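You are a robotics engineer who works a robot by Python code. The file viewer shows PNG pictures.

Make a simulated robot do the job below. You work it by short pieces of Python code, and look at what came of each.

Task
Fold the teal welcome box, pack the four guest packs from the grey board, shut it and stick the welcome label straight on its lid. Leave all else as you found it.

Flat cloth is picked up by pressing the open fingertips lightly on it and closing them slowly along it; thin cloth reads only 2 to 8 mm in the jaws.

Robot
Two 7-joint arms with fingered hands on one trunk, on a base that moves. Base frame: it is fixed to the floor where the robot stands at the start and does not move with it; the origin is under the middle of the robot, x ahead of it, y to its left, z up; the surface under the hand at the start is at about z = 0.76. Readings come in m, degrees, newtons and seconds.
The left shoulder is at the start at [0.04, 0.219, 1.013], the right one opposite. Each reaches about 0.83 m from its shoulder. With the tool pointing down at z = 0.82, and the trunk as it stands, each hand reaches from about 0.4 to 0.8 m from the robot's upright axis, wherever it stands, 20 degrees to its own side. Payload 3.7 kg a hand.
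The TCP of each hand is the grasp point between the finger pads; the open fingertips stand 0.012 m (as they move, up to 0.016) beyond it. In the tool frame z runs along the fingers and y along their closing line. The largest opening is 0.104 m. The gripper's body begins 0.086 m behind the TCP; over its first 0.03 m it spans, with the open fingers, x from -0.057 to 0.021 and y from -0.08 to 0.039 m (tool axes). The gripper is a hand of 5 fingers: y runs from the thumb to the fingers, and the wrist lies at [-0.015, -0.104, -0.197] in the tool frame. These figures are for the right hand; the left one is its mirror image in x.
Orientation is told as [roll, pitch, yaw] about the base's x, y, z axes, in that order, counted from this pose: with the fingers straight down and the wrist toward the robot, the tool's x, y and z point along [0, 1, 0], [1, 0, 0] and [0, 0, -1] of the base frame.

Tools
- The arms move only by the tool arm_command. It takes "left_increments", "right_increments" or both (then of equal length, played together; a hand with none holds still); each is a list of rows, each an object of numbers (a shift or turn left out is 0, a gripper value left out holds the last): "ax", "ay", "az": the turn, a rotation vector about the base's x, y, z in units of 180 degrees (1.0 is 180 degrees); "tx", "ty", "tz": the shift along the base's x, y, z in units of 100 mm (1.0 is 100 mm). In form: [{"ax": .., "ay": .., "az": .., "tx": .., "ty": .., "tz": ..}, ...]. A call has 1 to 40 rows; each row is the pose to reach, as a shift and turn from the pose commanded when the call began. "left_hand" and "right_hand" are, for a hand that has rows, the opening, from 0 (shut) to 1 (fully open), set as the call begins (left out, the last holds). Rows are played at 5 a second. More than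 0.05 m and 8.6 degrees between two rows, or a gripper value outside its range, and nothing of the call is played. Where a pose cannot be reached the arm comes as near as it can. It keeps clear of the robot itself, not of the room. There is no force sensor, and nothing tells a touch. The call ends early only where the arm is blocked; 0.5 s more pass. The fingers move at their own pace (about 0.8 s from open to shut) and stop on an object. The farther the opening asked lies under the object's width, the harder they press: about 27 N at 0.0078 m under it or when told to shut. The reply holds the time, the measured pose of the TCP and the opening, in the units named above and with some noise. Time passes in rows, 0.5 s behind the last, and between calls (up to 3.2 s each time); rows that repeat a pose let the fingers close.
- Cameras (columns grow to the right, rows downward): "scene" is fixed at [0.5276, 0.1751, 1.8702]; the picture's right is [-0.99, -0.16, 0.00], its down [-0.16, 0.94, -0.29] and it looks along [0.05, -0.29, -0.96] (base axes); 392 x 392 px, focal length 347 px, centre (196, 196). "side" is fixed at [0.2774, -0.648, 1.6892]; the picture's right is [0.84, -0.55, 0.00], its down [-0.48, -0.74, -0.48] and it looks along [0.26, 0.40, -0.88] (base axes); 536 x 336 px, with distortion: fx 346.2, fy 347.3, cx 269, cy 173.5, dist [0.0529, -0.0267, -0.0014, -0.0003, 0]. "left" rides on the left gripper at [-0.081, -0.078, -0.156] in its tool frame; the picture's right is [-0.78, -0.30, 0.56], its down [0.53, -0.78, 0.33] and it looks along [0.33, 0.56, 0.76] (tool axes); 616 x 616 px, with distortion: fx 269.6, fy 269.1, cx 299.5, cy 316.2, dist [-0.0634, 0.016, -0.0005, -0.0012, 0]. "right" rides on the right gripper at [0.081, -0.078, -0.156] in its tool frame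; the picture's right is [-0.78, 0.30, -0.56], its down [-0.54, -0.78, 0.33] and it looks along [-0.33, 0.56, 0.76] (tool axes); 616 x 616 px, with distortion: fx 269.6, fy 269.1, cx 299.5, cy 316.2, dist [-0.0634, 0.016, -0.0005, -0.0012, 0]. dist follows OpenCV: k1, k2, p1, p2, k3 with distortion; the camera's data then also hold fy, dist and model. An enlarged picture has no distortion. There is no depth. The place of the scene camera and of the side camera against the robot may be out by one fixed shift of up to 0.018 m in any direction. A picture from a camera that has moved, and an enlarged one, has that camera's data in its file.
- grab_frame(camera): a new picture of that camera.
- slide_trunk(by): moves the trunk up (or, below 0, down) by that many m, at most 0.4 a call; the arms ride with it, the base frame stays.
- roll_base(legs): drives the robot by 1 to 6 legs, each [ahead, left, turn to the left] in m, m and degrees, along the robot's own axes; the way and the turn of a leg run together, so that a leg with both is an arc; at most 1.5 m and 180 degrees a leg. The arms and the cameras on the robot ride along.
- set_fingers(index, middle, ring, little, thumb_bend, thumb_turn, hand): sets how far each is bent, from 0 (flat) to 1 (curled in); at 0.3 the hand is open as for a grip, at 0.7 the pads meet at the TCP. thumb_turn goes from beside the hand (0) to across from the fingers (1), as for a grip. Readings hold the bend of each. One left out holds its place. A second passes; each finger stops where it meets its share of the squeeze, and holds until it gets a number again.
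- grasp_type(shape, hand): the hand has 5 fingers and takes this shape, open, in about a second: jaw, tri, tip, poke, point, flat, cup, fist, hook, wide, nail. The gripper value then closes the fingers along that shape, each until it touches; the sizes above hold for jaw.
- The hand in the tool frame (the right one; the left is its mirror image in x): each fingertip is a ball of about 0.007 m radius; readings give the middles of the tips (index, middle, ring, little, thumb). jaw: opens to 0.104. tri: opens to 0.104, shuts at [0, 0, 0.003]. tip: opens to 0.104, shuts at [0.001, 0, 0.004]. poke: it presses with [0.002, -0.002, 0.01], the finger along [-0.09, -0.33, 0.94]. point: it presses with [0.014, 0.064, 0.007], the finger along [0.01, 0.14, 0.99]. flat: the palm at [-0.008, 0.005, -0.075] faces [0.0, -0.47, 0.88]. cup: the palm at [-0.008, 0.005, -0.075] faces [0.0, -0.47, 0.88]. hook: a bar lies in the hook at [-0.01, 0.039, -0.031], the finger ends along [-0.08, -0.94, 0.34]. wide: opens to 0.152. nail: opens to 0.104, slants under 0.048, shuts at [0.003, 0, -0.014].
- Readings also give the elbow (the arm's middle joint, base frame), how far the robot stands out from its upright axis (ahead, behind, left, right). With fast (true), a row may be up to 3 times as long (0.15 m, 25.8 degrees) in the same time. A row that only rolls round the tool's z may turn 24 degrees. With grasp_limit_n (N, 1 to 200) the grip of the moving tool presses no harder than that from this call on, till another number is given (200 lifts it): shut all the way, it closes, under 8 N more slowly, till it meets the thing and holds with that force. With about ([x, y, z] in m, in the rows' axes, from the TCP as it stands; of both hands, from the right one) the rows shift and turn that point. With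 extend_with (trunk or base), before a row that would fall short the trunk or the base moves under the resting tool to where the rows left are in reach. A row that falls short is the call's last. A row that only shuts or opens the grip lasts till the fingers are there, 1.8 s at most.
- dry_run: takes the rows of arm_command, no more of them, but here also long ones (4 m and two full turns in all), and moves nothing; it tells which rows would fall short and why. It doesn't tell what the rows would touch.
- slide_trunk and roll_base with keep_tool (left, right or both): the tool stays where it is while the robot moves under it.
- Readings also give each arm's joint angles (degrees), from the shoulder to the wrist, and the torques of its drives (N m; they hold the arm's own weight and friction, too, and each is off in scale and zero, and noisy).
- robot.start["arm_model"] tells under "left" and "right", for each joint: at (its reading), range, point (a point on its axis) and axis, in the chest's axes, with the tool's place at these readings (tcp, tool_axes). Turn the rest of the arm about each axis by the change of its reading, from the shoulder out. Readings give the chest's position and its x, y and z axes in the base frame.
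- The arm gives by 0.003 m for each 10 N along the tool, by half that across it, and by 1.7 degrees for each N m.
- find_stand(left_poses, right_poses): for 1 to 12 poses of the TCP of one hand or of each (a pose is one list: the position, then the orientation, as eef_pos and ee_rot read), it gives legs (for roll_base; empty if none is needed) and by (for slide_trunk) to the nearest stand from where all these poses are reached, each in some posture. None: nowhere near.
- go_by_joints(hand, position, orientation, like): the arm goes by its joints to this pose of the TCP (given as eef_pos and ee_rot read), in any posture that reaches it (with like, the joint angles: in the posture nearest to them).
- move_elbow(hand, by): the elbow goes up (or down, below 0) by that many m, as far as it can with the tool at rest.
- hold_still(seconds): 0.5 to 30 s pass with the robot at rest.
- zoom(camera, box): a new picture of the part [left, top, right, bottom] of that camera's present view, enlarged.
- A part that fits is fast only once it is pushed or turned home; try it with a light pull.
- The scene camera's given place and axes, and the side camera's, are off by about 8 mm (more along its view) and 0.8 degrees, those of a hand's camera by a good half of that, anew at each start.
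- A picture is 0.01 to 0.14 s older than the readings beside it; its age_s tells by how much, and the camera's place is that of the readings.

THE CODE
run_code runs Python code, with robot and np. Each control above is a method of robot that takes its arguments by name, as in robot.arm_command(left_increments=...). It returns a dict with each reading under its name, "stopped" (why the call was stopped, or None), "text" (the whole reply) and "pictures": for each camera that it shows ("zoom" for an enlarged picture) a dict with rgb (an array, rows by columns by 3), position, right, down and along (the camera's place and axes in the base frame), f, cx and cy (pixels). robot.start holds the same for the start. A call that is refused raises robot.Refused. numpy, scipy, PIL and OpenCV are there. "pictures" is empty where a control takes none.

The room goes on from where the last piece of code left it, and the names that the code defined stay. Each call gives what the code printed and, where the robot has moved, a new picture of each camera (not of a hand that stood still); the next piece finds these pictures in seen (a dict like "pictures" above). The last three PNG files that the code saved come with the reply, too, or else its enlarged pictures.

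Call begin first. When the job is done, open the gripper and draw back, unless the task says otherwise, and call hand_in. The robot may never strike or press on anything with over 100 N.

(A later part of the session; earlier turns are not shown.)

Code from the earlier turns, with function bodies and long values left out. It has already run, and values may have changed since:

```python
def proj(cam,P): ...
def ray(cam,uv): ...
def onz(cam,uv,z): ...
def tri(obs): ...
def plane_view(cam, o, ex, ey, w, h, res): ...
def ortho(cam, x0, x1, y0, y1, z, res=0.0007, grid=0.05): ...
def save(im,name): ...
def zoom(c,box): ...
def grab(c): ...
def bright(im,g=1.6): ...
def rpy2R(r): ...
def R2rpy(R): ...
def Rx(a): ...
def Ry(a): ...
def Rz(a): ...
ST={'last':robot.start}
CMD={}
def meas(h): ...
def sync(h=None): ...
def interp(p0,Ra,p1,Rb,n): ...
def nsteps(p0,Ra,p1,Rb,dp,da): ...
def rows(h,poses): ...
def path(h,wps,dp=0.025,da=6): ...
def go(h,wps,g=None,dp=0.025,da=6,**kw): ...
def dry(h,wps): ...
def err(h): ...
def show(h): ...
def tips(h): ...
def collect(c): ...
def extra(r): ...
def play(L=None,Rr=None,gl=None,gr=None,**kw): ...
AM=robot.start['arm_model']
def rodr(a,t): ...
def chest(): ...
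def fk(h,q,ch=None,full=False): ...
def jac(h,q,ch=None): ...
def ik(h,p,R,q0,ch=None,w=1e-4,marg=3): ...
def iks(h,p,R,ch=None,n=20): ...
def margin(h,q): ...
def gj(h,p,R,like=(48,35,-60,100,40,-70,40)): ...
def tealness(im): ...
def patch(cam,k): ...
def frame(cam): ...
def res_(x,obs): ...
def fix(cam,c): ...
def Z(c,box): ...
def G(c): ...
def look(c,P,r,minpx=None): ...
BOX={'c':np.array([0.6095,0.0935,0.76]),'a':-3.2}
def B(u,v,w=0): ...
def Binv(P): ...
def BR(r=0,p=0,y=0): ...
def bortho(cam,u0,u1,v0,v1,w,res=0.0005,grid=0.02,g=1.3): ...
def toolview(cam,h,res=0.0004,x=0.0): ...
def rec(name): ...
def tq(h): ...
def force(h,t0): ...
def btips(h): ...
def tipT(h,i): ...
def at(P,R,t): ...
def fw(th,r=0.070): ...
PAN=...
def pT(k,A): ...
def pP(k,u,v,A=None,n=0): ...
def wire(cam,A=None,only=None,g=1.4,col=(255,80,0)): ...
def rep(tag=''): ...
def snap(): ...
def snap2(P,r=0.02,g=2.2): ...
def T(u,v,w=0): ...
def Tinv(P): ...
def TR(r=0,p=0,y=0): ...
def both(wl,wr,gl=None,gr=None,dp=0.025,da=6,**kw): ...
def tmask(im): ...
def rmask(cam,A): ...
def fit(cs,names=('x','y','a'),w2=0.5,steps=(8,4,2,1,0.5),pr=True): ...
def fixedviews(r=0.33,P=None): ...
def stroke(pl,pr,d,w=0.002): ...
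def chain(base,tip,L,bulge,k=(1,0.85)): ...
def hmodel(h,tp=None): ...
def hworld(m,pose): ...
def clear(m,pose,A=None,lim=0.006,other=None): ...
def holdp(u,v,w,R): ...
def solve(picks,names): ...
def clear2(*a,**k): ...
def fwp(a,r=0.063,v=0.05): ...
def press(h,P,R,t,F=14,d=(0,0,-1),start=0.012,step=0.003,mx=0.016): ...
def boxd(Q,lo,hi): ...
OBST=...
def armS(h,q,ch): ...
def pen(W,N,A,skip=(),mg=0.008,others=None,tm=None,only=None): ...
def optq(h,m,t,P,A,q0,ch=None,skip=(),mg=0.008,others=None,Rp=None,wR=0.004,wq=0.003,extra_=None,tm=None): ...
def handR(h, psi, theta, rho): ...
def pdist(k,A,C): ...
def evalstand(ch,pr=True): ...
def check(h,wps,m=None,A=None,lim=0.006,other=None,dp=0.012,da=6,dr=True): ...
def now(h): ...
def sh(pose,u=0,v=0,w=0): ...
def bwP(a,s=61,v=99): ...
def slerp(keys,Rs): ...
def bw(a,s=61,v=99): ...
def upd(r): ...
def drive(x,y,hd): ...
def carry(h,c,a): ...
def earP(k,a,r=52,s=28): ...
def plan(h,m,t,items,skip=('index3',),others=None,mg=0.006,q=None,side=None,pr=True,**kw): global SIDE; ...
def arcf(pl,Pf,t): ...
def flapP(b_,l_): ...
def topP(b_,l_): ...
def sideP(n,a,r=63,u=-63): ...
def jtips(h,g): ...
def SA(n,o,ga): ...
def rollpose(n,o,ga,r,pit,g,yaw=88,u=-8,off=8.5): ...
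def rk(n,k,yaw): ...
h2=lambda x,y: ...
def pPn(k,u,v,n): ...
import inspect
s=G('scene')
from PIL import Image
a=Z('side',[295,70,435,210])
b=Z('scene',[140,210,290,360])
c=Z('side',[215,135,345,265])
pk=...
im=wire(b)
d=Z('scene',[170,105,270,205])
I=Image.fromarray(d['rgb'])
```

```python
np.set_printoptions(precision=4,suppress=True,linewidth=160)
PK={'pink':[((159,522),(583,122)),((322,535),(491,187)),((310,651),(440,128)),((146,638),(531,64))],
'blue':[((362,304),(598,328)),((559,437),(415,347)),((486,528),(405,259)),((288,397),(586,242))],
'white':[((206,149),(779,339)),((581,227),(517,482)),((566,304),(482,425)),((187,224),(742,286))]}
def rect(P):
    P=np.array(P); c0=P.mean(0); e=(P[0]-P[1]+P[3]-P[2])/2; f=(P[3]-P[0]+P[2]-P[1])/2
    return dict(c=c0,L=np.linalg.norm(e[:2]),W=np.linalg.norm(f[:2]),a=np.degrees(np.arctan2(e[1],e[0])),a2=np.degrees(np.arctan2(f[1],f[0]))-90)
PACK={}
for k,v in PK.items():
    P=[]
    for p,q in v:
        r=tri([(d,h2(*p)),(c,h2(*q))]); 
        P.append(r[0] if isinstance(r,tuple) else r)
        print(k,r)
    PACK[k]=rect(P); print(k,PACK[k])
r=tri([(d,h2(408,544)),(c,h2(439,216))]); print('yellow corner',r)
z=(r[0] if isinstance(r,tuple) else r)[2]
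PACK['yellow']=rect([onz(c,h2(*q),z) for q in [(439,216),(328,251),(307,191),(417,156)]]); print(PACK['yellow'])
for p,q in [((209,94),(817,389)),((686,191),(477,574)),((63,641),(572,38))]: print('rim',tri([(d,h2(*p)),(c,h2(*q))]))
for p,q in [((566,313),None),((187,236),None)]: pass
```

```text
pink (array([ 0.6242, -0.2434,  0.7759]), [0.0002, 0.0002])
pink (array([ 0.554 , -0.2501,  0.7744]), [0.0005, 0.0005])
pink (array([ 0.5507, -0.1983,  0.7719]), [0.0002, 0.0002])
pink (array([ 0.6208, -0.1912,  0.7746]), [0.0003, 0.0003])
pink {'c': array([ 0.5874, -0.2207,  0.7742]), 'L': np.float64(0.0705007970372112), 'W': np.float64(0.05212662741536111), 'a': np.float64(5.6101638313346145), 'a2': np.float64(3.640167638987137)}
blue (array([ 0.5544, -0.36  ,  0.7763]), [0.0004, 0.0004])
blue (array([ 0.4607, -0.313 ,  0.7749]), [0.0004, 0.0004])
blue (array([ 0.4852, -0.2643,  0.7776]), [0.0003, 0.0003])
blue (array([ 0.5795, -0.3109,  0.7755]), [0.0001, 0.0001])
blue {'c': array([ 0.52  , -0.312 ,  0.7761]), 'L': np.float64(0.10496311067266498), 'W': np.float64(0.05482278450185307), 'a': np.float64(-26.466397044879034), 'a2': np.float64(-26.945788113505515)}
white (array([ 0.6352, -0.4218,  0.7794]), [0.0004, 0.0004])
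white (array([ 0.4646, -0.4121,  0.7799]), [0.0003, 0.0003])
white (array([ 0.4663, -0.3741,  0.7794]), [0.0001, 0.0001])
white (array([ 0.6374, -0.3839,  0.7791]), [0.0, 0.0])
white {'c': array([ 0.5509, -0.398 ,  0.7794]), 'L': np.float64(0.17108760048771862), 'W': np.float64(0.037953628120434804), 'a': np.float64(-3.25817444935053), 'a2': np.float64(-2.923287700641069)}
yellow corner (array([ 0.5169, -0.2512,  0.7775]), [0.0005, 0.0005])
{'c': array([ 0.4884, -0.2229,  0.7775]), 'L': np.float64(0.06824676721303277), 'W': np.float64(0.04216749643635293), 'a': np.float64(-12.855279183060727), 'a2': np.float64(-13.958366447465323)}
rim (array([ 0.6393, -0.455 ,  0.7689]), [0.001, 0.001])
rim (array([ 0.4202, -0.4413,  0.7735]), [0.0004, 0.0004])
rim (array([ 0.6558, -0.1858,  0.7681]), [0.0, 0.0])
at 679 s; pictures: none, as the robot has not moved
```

```python
print('shelf floor corner',onz(s,(1115/3,555/3),0.0), onz(s,(1115/3,555/3),0.05))
e=Z('scene',[205,50,285,130]); f=Z('side',[270,205,380,315])
for im,n in ((e,'a'),(f,'b')):
    I=Image.fromarray(np.clip(255*(im['rgb']/255.)**(1/1.5),0,255).astype('uint8')); I.resize((I.width*2,I.height*2),Image.LANCZOS).save(n+'.png')
m=hmodel('right',jtips('right',0.5))
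print(type(m)); 
try:
    for k,v in m.items(): print(k,np.array(v).shape if not isinstance(v,tuple) else v)
except Exception as ex: print(m)
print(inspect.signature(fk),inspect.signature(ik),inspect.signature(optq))
print({k:v for k,v in ST['last'].items() if k not in('pictures','text')})
```

```text
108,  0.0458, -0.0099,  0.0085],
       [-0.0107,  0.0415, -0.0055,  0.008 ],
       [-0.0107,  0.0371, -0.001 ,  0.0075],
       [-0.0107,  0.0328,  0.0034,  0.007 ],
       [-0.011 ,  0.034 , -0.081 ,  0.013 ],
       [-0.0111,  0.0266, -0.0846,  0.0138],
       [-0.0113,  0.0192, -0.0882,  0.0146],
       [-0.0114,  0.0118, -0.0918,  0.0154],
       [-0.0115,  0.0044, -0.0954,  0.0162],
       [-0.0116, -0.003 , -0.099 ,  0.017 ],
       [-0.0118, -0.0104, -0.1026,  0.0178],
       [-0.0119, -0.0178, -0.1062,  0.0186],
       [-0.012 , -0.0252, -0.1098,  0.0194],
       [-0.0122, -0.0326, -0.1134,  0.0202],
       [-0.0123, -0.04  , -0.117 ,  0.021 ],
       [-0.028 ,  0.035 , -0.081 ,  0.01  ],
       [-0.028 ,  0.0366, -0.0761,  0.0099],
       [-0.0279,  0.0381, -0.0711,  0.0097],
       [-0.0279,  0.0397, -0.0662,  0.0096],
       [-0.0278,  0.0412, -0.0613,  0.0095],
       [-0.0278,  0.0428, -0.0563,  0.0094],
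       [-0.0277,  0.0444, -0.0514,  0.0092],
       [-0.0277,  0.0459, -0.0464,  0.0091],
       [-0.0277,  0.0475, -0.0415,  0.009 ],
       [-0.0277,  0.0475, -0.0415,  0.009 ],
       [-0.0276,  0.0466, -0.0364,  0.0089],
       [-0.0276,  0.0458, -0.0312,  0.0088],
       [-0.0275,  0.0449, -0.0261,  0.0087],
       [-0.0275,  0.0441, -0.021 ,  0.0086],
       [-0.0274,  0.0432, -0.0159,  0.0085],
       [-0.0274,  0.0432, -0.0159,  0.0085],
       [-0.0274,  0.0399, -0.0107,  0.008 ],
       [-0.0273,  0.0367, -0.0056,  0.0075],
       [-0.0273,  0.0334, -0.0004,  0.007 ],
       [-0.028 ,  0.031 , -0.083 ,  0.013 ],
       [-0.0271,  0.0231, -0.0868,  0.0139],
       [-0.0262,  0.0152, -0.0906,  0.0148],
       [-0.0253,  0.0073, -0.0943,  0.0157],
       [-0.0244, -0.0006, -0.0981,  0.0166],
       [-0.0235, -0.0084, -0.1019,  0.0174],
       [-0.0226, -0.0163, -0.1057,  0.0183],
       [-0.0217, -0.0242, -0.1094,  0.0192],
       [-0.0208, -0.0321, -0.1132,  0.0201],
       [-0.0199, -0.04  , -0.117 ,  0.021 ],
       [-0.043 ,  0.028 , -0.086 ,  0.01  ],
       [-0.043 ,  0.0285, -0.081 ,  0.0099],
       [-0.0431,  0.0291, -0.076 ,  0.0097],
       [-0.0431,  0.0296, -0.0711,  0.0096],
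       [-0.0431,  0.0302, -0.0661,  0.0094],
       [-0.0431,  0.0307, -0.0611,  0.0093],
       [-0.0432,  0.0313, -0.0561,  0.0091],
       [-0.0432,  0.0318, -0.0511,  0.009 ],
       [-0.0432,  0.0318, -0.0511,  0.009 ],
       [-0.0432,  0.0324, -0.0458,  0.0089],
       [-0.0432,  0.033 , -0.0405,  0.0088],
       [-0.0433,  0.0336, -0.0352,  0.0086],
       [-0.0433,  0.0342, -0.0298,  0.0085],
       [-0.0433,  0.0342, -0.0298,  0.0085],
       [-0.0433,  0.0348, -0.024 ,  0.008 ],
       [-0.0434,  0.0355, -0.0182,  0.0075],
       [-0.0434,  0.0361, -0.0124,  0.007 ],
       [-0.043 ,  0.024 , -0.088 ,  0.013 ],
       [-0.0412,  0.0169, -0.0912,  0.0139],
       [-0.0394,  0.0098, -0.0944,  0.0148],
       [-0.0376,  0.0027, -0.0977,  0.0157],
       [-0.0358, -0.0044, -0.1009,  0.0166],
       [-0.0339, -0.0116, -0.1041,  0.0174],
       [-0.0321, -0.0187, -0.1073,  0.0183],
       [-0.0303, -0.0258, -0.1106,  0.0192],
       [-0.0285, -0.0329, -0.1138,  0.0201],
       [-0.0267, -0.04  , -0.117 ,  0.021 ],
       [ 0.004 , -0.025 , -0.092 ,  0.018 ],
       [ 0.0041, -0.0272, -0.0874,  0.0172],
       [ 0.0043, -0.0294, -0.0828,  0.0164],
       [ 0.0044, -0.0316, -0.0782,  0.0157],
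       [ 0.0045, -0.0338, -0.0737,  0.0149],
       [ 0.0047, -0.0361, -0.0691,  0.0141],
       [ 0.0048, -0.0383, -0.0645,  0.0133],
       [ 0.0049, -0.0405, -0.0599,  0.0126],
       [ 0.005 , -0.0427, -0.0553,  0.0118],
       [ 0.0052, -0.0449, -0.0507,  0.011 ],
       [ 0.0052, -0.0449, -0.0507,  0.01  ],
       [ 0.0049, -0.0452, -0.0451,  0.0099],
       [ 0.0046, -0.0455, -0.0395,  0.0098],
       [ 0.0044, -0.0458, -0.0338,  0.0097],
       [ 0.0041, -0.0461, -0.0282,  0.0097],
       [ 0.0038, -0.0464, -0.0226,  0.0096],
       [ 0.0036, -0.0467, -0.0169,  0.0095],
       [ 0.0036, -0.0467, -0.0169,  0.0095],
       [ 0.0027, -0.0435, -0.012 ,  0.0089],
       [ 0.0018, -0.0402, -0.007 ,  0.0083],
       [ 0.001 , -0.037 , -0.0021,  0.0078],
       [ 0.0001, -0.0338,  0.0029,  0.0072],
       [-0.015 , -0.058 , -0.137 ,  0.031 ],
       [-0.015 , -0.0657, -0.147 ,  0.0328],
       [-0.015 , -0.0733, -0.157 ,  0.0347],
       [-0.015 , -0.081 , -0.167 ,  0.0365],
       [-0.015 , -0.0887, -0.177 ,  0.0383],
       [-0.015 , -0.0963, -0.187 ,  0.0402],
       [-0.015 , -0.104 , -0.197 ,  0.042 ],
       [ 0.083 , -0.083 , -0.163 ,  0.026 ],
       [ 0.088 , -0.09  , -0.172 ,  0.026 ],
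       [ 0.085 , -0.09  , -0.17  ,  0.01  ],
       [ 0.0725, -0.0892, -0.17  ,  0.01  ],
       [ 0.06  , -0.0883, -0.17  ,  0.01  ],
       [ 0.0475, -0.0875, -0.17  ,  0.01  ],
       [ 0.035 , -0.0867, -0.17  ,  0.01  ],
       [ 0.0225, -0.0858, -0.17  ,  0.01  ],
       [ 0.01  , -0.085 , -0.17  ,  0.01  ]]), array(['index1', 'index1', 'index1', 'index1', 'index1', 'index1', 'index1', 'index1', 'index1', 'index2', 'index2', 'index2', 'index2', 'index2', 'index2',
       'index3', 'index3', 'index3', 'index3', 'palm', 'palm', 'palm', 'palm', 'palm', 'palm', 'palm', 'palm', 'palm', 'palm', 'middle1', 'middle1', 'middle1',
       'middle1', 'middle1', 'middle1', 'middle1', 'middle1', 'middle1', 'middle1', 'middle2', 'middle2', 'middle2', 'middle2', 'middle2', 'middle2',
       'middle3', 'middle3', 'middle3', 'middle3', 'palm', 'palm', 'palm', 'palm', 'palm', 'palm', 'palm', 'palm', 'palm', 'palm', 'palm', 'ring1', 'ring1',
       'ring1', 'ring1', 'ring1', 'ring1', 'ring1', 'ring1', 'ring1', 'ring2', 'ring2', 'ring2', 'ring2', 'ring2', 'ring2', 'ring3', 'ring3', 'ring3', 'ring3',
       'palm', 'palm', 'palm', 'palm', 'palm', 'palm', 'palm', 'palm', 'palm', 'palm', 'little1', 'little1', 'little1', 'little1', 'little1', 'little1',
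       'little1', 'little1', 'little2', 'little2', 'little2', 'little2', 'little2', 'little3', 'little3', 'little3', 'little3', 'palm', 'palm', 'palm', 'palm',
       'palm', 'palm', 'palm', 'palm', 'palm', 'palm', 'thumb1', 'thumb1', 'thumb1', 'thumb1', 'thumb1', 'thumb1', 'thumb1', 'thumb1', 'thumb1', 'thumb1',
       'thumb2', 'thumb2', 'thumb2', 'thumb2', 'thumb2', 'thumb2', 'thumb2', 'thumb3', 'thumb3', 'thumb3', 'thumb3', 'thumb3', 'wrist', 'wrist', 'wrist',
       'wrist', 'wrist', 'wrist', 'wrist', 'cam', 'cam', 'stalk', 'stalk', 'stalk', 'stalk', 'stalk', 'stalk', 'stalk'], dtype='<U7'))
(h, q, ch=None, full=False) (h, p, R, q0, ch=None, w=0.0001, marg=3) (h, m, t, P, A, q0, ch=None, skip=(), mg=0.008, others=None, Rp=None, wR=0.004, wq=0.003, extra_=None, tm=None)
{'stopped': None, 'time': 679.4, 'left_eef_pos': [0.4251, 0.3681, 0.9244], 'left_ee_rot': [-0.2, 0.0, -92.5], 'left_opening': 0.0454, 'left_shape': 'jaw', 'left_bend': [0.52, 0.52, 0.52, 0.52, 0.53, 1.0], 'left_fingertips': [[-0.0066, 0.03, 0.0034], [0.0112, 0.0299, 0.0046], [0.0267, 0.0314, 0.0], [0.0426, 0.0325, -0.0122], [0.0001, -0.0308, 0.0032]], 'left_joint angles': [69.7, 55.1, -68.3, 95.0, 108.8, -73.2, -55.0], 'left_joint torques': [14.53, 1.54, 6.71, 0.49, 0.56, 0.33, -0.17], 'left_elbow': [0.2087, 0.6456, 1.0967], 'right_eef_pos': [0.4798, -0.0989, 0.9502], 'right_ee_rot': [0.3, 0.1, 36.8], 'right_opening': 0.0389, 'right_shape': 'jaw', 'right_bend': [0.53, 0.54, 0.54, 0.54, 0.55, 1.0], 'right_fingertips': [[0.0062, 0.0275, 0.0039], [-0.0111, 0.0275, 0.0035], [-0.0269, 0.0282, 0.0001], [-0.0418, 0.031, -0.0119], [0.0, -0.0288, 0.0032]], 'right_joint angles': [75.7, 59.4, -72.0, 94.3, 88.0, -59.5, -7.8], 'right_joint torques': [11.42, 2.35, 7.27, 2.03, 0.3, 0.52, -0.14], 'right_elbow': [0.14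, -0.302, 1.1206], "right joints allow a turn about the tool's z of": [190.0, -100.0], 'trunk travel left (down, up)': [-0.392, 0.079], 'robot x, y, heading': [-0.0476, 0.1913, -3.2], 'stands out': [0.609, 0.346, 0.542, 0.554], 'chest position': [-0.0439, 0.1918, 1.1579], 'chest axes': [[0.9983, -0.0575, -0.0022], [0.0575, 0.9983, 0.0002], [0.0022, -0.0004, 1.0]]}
at 679 s; pictures: a.png, b.png
```

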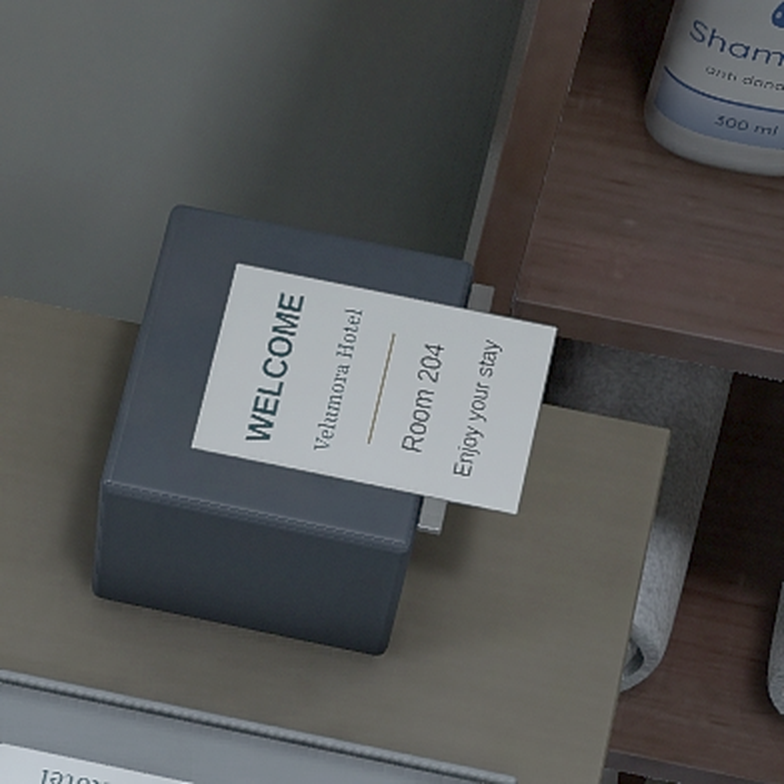

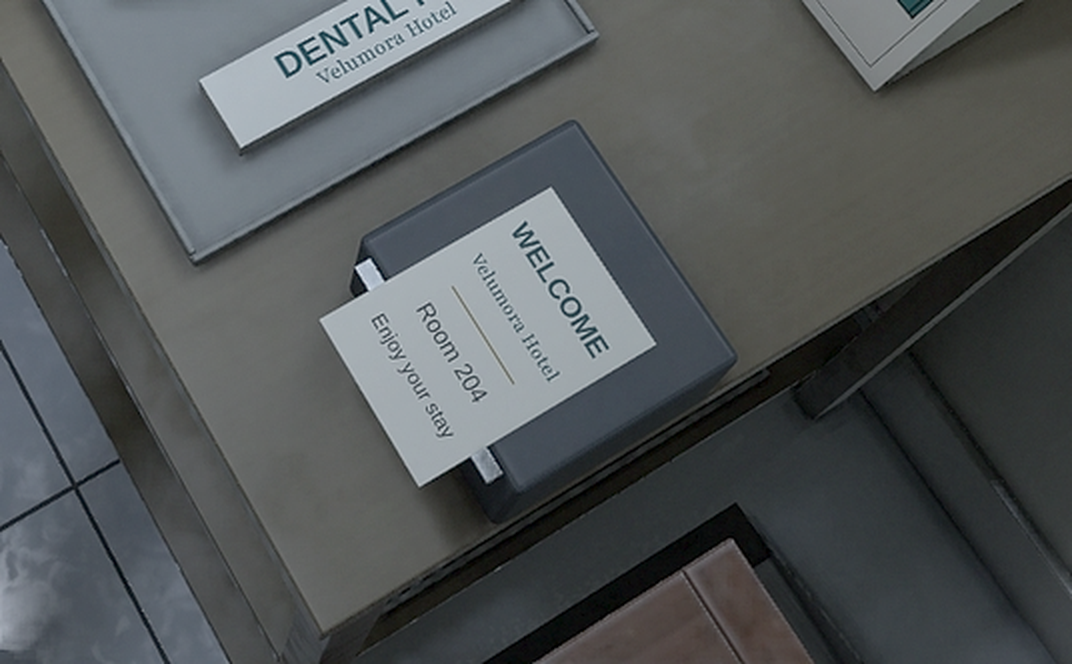

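```python
print('shelf floor corner',onz(s,(1115/3,555/3),0.0), onz(s,(1115/3,555/3),0.05))
LP=[]
for p,q in [((237,264),(657,343)),((557,327),(419,487)),((516,514),(319,320)),((191,446),(550,187))]:
    r=tri([(e,h2(*p)),(f,h2(*q))]); LP.append(r[0]); print('label',r, Tinv(r[0]))
LAB=rect(LP); print(LAB)
for p,q in [((174,205),(737,357)),((103,482),(573,120)),((410,552),(360,240)),((473,262),(522,490)),((440,534),(354,266)),((493,287),(488,483))]:
    r=tri([(e,h2(*p)),(f,h2(*q))]); print('disp',r, Tinv(r[0]))
print('table corner',tri([(e,h2(669,430)),(f,h2(325,636))]))
# shelf top corner ray from the side camera
for zz in (0.9,1.0,1.1,1.2): print(zz,onz(f,h2(730,540),zz), proj(s,onz(f,h2(730,540),zz)))
o=fk('right',np.array([62,50,-75,85,95,-55,-45.]),full=True); print(type(o),len(o)); print(o)
```

```text
shelf floor corner [-0.3347 -0.6357  0.    ] [-0.3117 -0.6142  0.05  ]
label (array([ 0.5485, -0.5895,  0.8389]), [0.0003, 0.0003]) [-0.0217 -0.6856  0.0789]
label (array([ 0.4338, -0.5829,  0.8392]), [0.0002, 0.0002]) [-0.1367 -0.6854  0.0792]
label (array([ 0.4386, -0.5068,  0.8375]), [0.0002, 0.0002]) [-0.1361 -0.6092  0.0775]
label (array([ 0.5529, -0.5135,  0.8381]), [0.0008, 0.0008]) [-0.0216 -0.6095  0.0781]
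{'c': array([ 0.4935, -0.5482,  0.8384]), 'L': np.float64(0.11473969319873822), 'W': np.float64(0.076172869469076), 'a': np.float64(-3.3312906108212994), 'a2': np.float64(-3.4493975502577285)}
disp (array([ 0.5738, -0.6116,  0.8363]), [0.001, 0.001]) [ 0.0047 -0.7063  0.0763]
disp (array([ 0.5805, -0.495 ,  0.8363]), [0.0013, 0.0013]) [ 0.0049 -0.5895  0.0763]
disp (array([ 0.4726, -0.4877,  0.8342]), [0.0001, 0.0001]) [-0.1032 -0.5883  0.0742]
disp (array([ 0.4668, -0.6056,  0.8381]), [0.0004, 0.0004]) [-0.1024 -0.7062  0.0781]
disp (array([ 0.4636, -0.4957,  0.8357]), [0.0001, 0.0001]) [-0.1117 -0.5967  0.0757]
disp (array([ 0.4579, -0.5963,  0.8379]), [0.0003, 0.0003]) [-0.1119 -0.6975  0.0779]
table corner (array([ 0.3805, -0.6026,  0.7613]), [0.0001, 0.0001])
0.9 [ 0.5055 -0.665   0.9   ] [246.7897  48.6829]
1.0 [ 0.4758 -0.6652  1.    ] [260.7182  27.2315]
1.1 [ 0.446  -0.6655  1.1   ] [277.4273   1.4977]
1.2 [ 0.4163 -0.6658  1.2   ] [297.842  -29.9429]
<class 'tuple'> 4
(array([ 0.4497, -0.0502,  0.8083]), array([[-0.9181,  0.3962, -0.0027],
       [ 0.3954,  0.9159, -0.0688],
       [-0.0248, -0.0643, -0.9976]]), array([[-0.0135,  0.0413,  1.1587],
       [-0.0175, -0.0272,  1.1589],
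       [ 0.0321, -0.103 ,  1.1302],
       [ 0.1644, -0.2686,  1.0609],
       [ 0.2531, -0.2384,  1.0413],
       [ 0.4226, -0.1382,  1.0122],
       [ 0.4357, -0.1109,  0.9662]]), array([[-0.0575, -0.9983,  0.0018],
       [-0.4699,  0.0255, -0.8824],
       [ 0.5221, -0.7979, -0.3011],
       [ 0.2696, -0.1805,  0.9459],
       [ 0.8515,  0.5033, -0.1467],
       [ 0.4244, -0.826 , -0.3707],
       [ 0.2363,  0.4963, -0.8354]]))
at 679 s; pictures: none, as the robot has not moved
```

```python
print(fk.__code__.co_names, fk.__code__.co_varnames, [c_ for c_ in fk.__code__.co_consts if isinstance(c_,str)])
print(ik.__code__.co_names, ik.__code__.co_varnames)
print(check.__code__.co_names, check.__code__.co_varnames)
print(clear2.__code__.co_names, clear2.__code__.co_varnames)
am=robot.start['arm_model']['right']
print({k:(v if k!='joints' else [(j['at'],j['range']) for j in v]) for k,v in am.items()} if isinstance(am,dict) else am)
q=np.array(ST['last']['right_joint angles'])
print(ik('right',*CMD['right'],q))
try: print(chest())
except Exception as ex: print(ex)
```

```text
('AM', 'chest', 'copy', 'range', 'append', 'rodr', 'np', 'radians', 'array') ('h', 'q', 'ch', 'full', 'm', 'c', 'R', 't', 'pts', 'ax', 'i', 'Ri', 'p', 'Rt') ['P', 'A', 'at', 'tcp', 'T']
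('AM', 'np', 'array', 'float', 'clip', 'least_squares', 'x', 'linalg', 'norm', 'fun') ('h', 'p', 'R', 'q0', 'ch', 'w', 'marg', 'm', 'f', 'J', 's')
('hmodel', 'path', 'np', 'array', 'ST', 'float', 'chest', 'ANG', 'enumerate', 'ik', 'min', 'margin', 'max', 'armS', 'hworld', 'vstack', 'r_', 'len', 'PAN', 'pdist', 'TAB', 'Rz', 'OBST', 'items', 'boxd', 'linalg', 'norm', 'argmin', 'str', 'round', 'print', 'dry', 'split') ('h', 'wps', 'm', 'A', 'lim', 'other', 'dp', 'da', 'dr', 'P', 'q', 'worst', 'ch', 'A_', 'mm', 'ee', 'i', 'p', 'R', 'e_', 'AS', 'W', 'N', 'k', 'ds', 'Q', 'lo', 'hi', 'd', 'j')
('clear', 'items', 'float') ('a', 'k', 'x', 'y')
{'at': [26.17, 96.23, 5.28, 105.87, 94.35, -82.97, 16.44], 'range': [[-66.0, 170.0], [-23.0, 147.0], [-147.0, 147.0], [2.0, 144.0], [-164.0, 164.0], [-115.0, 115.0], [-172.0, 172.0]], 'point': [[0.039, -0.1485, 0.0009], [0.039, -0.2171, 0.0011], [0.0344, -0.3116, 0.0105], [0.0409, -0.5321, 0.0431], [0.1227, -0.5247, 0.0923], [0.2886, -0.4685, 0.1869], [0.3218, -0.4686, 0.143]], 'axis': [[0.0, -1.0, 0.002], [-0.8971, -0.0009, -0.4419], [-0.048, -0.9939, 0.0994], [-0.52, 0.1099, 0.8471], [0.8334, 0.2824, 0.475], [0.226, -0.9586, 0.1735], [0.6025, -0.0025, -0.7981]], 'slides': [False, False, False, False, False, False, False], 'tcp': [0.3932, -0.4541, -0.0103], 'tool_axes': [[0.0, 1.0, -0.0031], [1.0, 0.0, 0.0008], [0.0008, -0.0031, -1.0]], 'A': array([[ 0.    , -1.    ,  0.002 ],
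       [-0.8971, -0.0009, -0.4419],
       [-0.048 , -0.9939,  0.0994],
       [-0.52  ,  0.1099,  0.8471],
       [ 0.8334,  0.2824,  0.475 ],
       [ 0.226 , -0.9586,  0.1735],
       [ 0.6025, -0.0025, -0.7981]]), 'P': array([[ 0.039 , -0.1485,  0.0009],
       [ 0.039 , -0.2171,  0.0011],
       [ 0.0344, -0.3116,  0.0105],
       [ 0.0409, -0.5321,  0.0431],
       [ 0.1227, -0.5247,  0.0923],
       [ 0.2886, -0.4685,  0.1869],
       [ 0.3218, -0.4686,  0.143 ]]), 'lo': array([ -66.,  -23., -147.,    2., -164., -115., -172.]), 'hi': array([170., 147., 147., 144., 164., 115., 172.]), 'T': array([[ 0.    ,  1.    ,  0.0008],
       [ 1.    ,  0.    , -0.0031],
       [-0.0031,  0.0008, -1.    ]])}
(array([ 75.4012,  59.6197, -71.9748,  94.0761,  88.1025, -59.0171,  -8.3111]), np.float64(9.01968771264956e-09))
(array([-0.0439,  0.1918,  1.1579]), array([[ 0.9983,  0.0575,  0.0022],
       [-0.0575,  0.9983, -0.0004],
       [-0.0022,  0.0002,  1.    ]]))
at 679 s; pictures: none, as the robot has not moved
```

```python
def chAt(x,y,hd,z=1.15): return (np.array([x+0.004,y,z]),Rz(hd))
def jm(h,q): 
    return float(np.min(np.minimum(q-AM[h]['lo'],AM[h]['hi']-q)))
def tryp(h,p,R,ch,seeds=((48,35,-60,100,40,-70,40),(62,50,-75,85,95,-55,-45),(48,35,-60,80,20,-60,140))):
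    out=[]
    for q0 in seeds:
        q,e_=ik(h,p,R,np.array(q0,float),ch)
        el=fk(h,q,ch,True)[2][3]
        out.append((e_,q,el))
    out.sort(key=lambda o:(o[0]>1e-3,-o[2][1] if h=='right' else 0))
    return out[0]
print(np.round(Rz(90),2))
poses={'blue63':(PACK['blue']['c'],63.4),'blue-117':(PACK['blue']['c'],-116.6),'pink':(PACK['pink']['c'],5),'yel77':(PACK['yellow']['c'],77),'yel-13':(PACK['yellow']['c'],-13),
 'white87':(PACK['white']['c'],87),'white-93':(PACK['white']['c'],-93),'box85':(B(0.005,0,0.012),85.4),'box0':(B(0,0.06,0.012),-4.6),'box-95':(B(-0.03,0,0.012),-94.6)}
for by in (0.1,0.04,-0.02):
    ch=chAt(-0.04,by,-3.2,1.12); print('base y',by)
    for k,(p,yw) in poses.items():
        e_,q,el=tryp('right',np.array([p[0],p[1],0.772]),rpy2R([0,0,yw]),ch)
        print('  ',k,'err %.4f'%e_,np.round(q),'elbow',np.round(el,2),'margin %.0f'%jm('right',q))
```

```text
[[ 0. -1.  0.]
 [ 1.  0.  0.]
 [ 0.  0.  1.]]
base y 0.1
   blue63 err 0.0000 [ 59.  37. -36.  33.  86. -81. -85.] elbow [ 0.21 -0.31  1.  ] margin 31
   blue-117 err 0.0000 [  64.   21.  -54.   38.   24. -106.  120.] elbow [ 0.26 -0.23  1.  ] margin 9
   pink err 0.0000 [ 54.  37. -53.  67.  51. -54.  14.] elbow [ 0.2  -0.31  0.98] margin 60
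   yel77 err 0.0000 [ 55.  43. -52.  58.  99. -77. -78.] elbow [ 0.19 -0.33  0.99] margin 38
   yel-13 err 0.0000 [ 41.  50. -50.  98.  33. -67.  52.] elbow [ 0.13 -0.36  0.97] margin 46
   white87 err 0.0616 [  74.   33.  -64.    8.  103.  -84. -121.] elbow [ 0.25 -0.29  1.05] margin 6
   white-93 err 0.0000 [ 64.  25. -47.  32.  15. -86.  92.] elbow [ 0.25 -0.26  1.01] margin 29
   box85 err 0.0000 [  84.   -0. -119.   42.  -33.   47.  110.] elbow [ 0.31 -0.12  1.08] margin 23
   box0 err 0.0000 [ 64. -10. -80.  59.  26. -75.  73.] elbow [ 0.27 -0.06  0.99] margin 13
   box-95 err 0.0275 [  73.  -20.  -90.   36.   56. -106.  147.] elbow [ 0.28 -0.01  1.03] margin 3
base y 0.04
   blue63 err 0.0000 [ 55.  39. -43.  51.  91. -75. -71.] elbow [ 0.2  -0.38  0.99] margin 40
   blue-117 err 0.0000 [  64.   18.  -59.   42.   29. -111.  128.] elbow [ 0.27 -0.27  1.  ] margin 4
   pink err 0.0000 [ 55.  34. -57.  71.  45. -57.  24.] elbow [ 0.21 -0.35  0.97] margin 57
   yel77 err 0.0000 [ 58.  42. -62.  66. 101. -70. -69.] elbow [ 0.19 -0.39  1.  ] margin 45
   yel-13 err 0.0000 [ 43.  44. -54. 100.  28. -74.  58.] elbow [ 0.15 -0.4   0.95] margin 41
   white87 err 0.0410 [  74.   29.  -67.    8.  107.  -85. -117.] elbow [ 0.26 -0.33  1.05] margin 6
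   white-93 err 0.0000 [ 62.  25. -52.  43.  19. -94. 100.] elbow [ 0.25 -0.31  0.99] margin 21
   box85 err 0.0000 [ 69. -11. -71.  28.  93. -61. -62.] elbow [ 0.29 -0.12  1.02] margin 12
   box0 err 0.0064 [ 70. -20. -90.  45.  35. -68.  77.] elbow [ 0.27 -0.07  1.02] margin 3
   box-95 err 0.0591 [  73.  -20.  -90.   42.   58. -103.  152.] elbow [ 0.28 -0.07  1.03] margin 3
base y -0.02
   blue63 err 0.0000 [ 55.  40. -51.  61.  92. -68. -61.] elbow [ 0.2  -0.44  0.99] margin 47
   blue-117 err 0.0000 [  67.   13.  -69.   42.   39. -112.  136.] elbow [ 0.28 -0.31  1.01] margin 3
   pink err 0.0000 [ 59.  29. -65.  72.  42. -57.  35.] elbow [ 0.23 -0.39  0.98] margin 52
   yel77 err 0.0000 [  88.   38. -119.   71.  -40.   43.  105.] elbow [ 0.24 -0.43  1.1 ] margin 28
   yel-13 err 0.0000 [ 45.  36. -57. 100.  23. -80.  62.] elbow [ 0.18 -0.42  0.94] margin 35
   white87 err 0.0231 [  74.   24.  -68.    8.  108.  -86. -113.] elbow [ 0.27 -0.37  1.05] margin 6
   white-93 err 0.0000 [  61.   21.  -53.   48.   18. -100.  105.] elbow [ 0.25 -0.35  0.99] margin 15
   box85 err 0.0116 [ 74. -20. -90.  18. 113. -54. -64.] elbow [ 0.28 -0.13  1.04] margin 3
   box0 err 0.0434 [ 68. -20. -90.  49.  32. -64.  82.] elbow [ 0.27 -0.13  1.01] margin 3
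   box-95 err 0.0929 [ 73. -20. -90.  47.  59. -98. 156.] elbow [ 0.28 -0.13  1.04] margin 3
at 679 s; pictures: none, as the robot has not moved
```

```python
OBST['disp']=([-0.137,-0.71,0],[0.008,-0.586,0.08]); OBST['shelf']=([-1.0,-1.2,-0.76],[-0.05,-0.745,0.40])
wl=[(np.array([0.40,0.47,1.0]),rpy2R([0,0,-50]))]
check('left',wl,other=now('right'))
go('left',wl,g=0.45)
r=drive(-0.02,0.05,-3.2)
sync('left'); sync('right')
print(ST['last']['robot x, y, heading'],ST['last']['chest position'],ST['last']['right_eef_pos'],ST['last']['right_ee_rot'],ST['last']['right_joint angles'],ST['last']['right_elbow'])
pc=PACK['blue']['c']
wp=[(np.array([pc[0],pc[1],0.86]),rpy2R([0,0,63.3]))]
check('right',wp)
```

```text
left clear {} margin 31 ikerr 0.0 q [ 74.  79. -64. 113. 100. -64. -15.]
   every row is in reach
[] [-0.0184, 0.0483, -3.4] [-0.0155, 0.0498, 1.1579]
[-0.0184, 0.0483, -3.4] [-0.0155, 0.0498, 1.1579] [0.5047, -0.2408, 0.9502] [0.2, 0.1, 36.8] [75.7, 59.3, -72.0, 94.1, 88.1, -59.5, -8.0] [0.1666, -0.4405, 1.1185]
right clear {} margin 46 ikerr 0.0 q [ 66.  51. -68.  62. 109. -69. -66.]
   every row is in reach
at 684 s; pictures: scene, right, left, side
```

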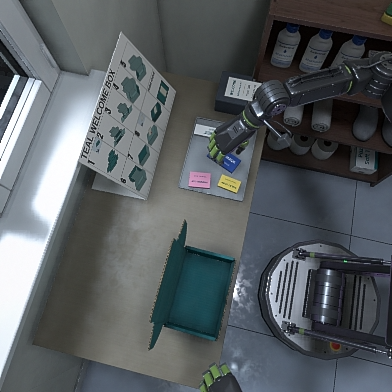

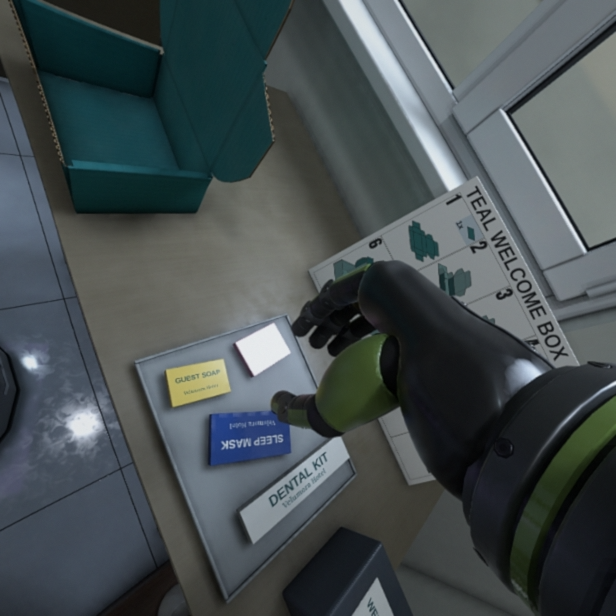

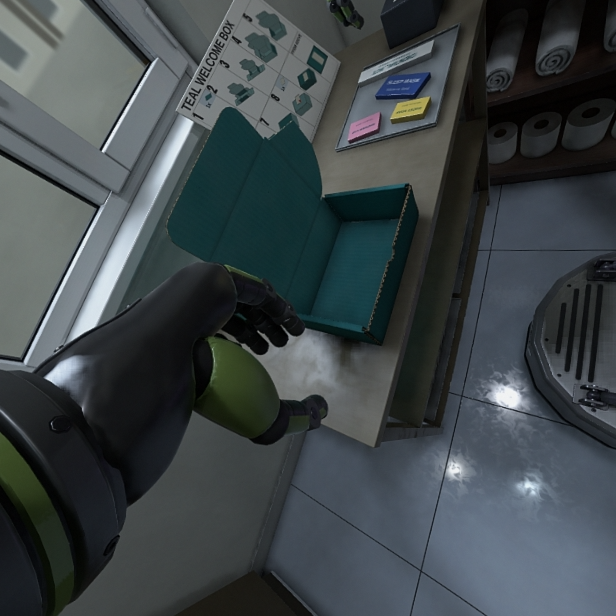

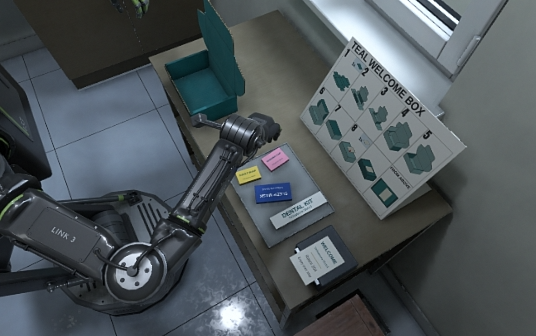

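```python
Rb=rpy2R([0,0,63.3])
pb=np.array([pc[0],pc[1],0.82])+Rb[:,0]*0.008
go('right',[(pb+[0,0,0.04],Rb),(pb,Rb)],g=0.68)
print(ST['last']['right_eef_pos'],ST['last']['right_opening'],ST['last']['right_elbow'],ST['last']['right_fingertips'])
def corners(k,z=None):
    p=PACK[k]; R=Rz(p['a']); c0=p['c'].copy()
    if z is not None: c0[2]=z
    return [c0+R@np.array([sx*p['L']/2,sy*p['W']/2,0]) for sx,sy in ((1,-1),(-1,-1),(-1,1),(1,1))]
import cv2
def draw(cam,polys,sc=2,g=1.3,col=(255,80,0)):
    im=np.clip(255*(cam['rgb']/255.)**(1/g),0,255).astype('uint8'); im=cv2.resize(im,None,fx=sc,fy=sc,interpolation=cv2.INTER_CUBIC)
    for P in polys:
        for p in P:
            u=(np.array(proj(cam,p))+0.5)*sc-0.5
            if np.all(np.abs(u)<5000): cv2.circle(im,(int(round(u[0])),int(round(u[1]))),2,col,-1)
    return im
g1=look('right',np.array([0.50,-0.27,0.77]),0.10)
Image.fromarray(draw(g1,[corners(k) for k in PACK])).save('a.png')
```

```text
[0.5128, -0.307, 0.8206] 0.073 [0.1887, -0.4179, 1.0634] [[0.0066, 0.0416, 0.0041], [-0.0112, 0.0433, 0.0045], [-0.0275, 0.043, 0.0003], [-0.0415, 0.0453, -0.0139], [-0.0003, -0.0426, 0.0022]]
at 686 s; pictures: scene, right, side, a.png
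```

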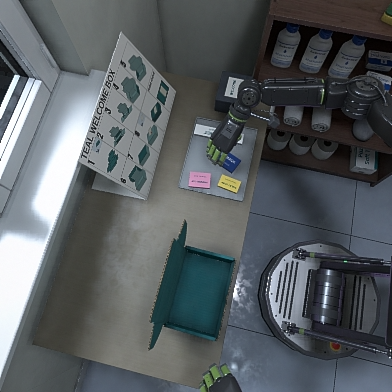

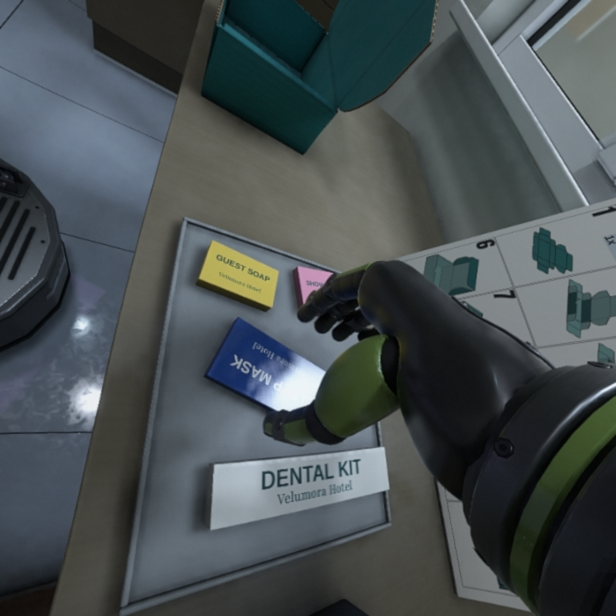

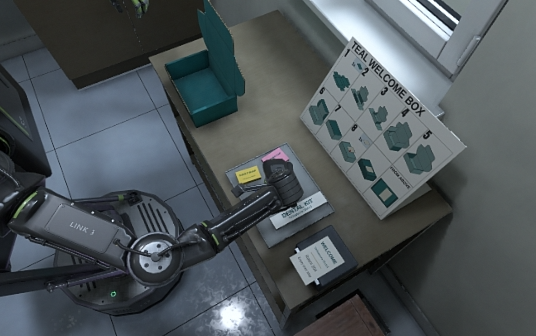

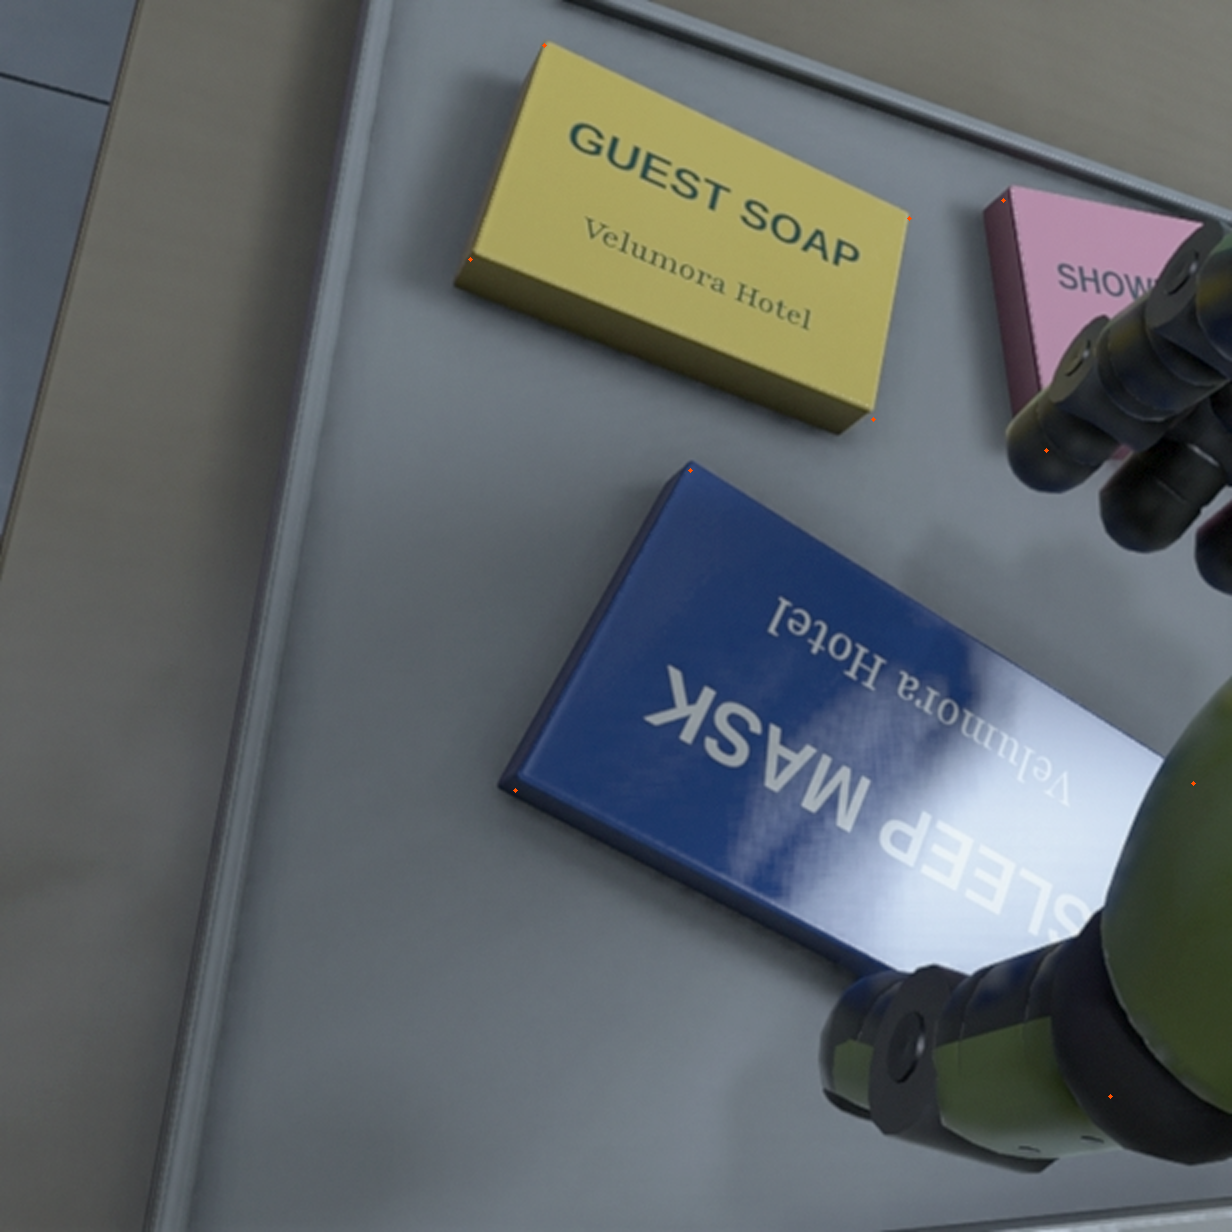

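```python
def vert(cam,top,bot):
    # z of the point under 'top' (3D) that projects nearest to pixel bot
    zs=np.linspace(top[2]-0.03,top[2],301); ds=[np.linalg.norm(np.array(proj(cam,np.array([top[0],top[1],z])))-bot) for z in zs]
    i=int(np.argmin(ds)); return zs[i],ds[i]
t1=tri([(g1,h2(872,409)),(d,h2(408,544)),(c,h2(439,216))]); print(t1, vert(g1,t1[0],np.array(h2(839,435))))
t2=tri([(g1,h2(472,255)),(c,h2(328,251))]); print(t2, vert(g1,t2[0],np.array(h2(454,286))))
t3=tri([(g1,h2(1010,187)),(d,h2(310,651)),(c,h2(440,128))]); print(t3, vert(g1,t3[0],np.array(h2(984,210))))
t4=tri([(g1,h2(519,777)),(d,h2(559,437)),(c,h2(415,347))]); print(t4, vert(g1,t4[0],np.array(h2(498,786))))
t5=tri([(g1,h2(692,461)),(d,h2(486,528)),(c,h2(405,259))]); print(t5, vert(g1,t5[0],np.array(h2(664,486))))
```

```text
(array([ 0.5167, -0.2507,  0.7783]), [0.001, 0.0008, 0.0008]) (np.float64(0.7666370607924116), np.float64(2.1267364678583385))
(array([ 0.4492, -0.2388,  0.784 ]), [0.0002, 0.0002]) (np.float64(0.7734749724044077), np.float64(0.8557551551772438))
(array([ 0.5504, -0.1976,  0.775 ]), [0.0017, 0.0005, 0.002]) (np.float64(0.7674668037829013), np.float64(2.032153005395456))
(array([ 0.4609, -0.3124,  0.7757]), [0.001, 0.0005, 0.0009]) (np.float64(0.7690309558173257), np.float64(3.2070513600847184))
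(array([ 0.4851, -0.264 ,  0.778 ]), [0.0006, 0.0005, 0.0004]) (np.float64(0.7664035540451142), np.float64(1.6057567919061992))
at 686 s; pictures: none, as the robot has not moved
```

```python
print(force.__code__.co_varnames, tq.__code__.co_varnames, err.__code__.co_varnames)
Rg=Rb@Rx(-1.2)
go('right',[(np.array([pb[0],pb[1],0.795]),Rg)])
go('right',[(np.array([pb[0],pb[1],0.783]),Rg)],dp=0.006)
t0=tq('right')
for z in (0.781,0.7795,0.778,0.7765,0.775):
    go('right',[(np.array([pb[0],pb[1],z]),Rg)])
    F=force('right',t0); print(z,ST['last']['right_eef_pos'],np.round(F,1),np.array(ST['last']['right_fingertips'])[[0,1,4]].ravel())
    if abs(F[2])>5 or ST['last']['right_eef_pos'][2]-z>0.0018: break
g1=look('right',np.array([pb[0],pb[1],0.775]),0.06)
Image.fromarray(draw(g1,[],sc=1.5)).save('a.png')
```

```text
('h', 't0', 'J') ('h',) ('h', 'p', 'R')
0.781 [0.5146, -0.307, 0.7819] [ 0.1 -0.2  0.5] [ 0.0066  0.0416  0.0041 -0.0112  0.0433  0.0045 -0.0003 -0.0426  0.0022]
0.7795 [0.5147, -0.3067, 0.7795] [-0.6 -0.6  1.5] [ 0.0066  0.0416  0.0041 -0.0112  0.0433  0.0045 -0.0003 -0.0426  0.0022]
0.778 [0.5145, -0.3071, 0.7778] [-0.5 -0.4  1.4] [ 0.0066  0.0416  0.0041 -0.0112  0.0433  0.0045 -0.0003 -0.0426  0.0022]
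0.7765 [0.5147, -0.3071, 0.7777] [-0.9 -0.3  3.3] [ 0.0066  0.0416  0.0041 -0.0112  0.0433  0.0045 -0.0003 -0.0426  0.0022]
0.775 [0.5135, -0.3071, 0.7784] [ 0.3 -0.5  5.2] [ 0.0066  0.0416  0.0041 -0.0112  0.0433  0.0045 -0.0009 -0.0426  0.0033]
at 690 s; pictures: scene, right, side, a.png
```

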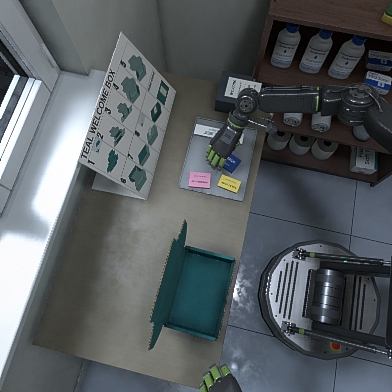

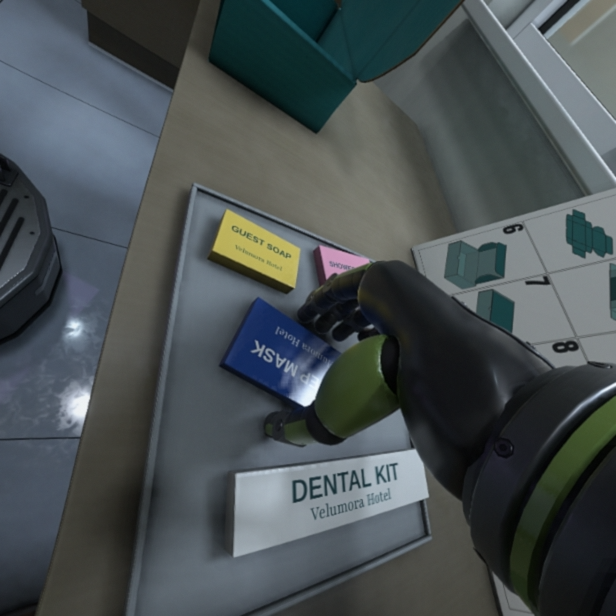

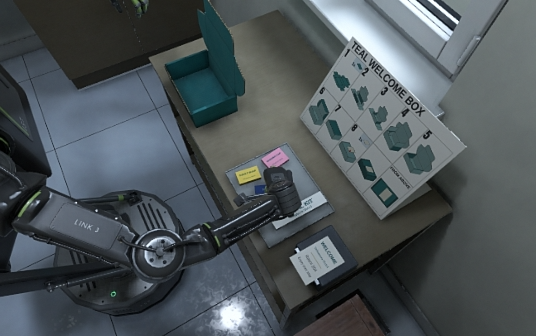

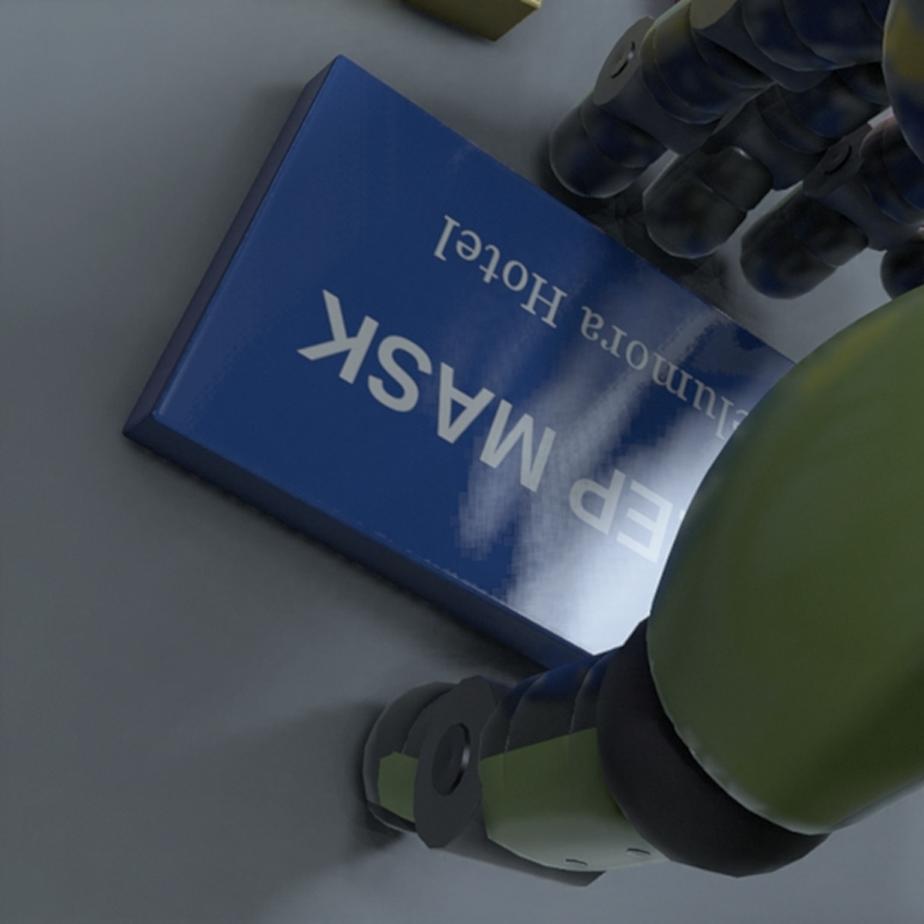

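```python
go('right',[(np.array([pb[0],pb[1],0.7785]),Rg)])
go('right',[(None,None)]*2,g=0.3,grasp_limit_n=10)
robot.hold_still(seconds=0.5)
print(ST['last']['right_opening'],ST['last']['right_fingertips'])
go('right',[(np.array([pb[0],pb[1],0.79]),Rg)],dp=0.004)
go('right',[(np.array([pb[0],pb[1],0.82]),Rg)],dp=0.01)
print(ST['last']['right_opening'],ST['last']['right_fingertips'])
g1=look('right',np.array([pb[0],pb[1],0.815]),0.07)
Image.fromarray(draw(g1,[],sc=1.3)).save('a.png')
```

```text
0.0483 [[0.006, 0.0316, 0.0042], [-0.0115, 0.0308, 0.0041], [-0.027, 0.032, 0.0003], [-0.0416, 0.0271, -0.0117], [0.0012, -0.0346, 0.0029]]
0.0483 [[0.006, 0.0316, 0.0042], [-0.0115, 0.0308, 0.0041], [-0.028, 0.0309, 0.0001], [-0.0416, 0.0271, -0.0117], [-0.0002, -0.034, 0.0032]]
at 694 s; pictures: scene, right, side, a.png
```

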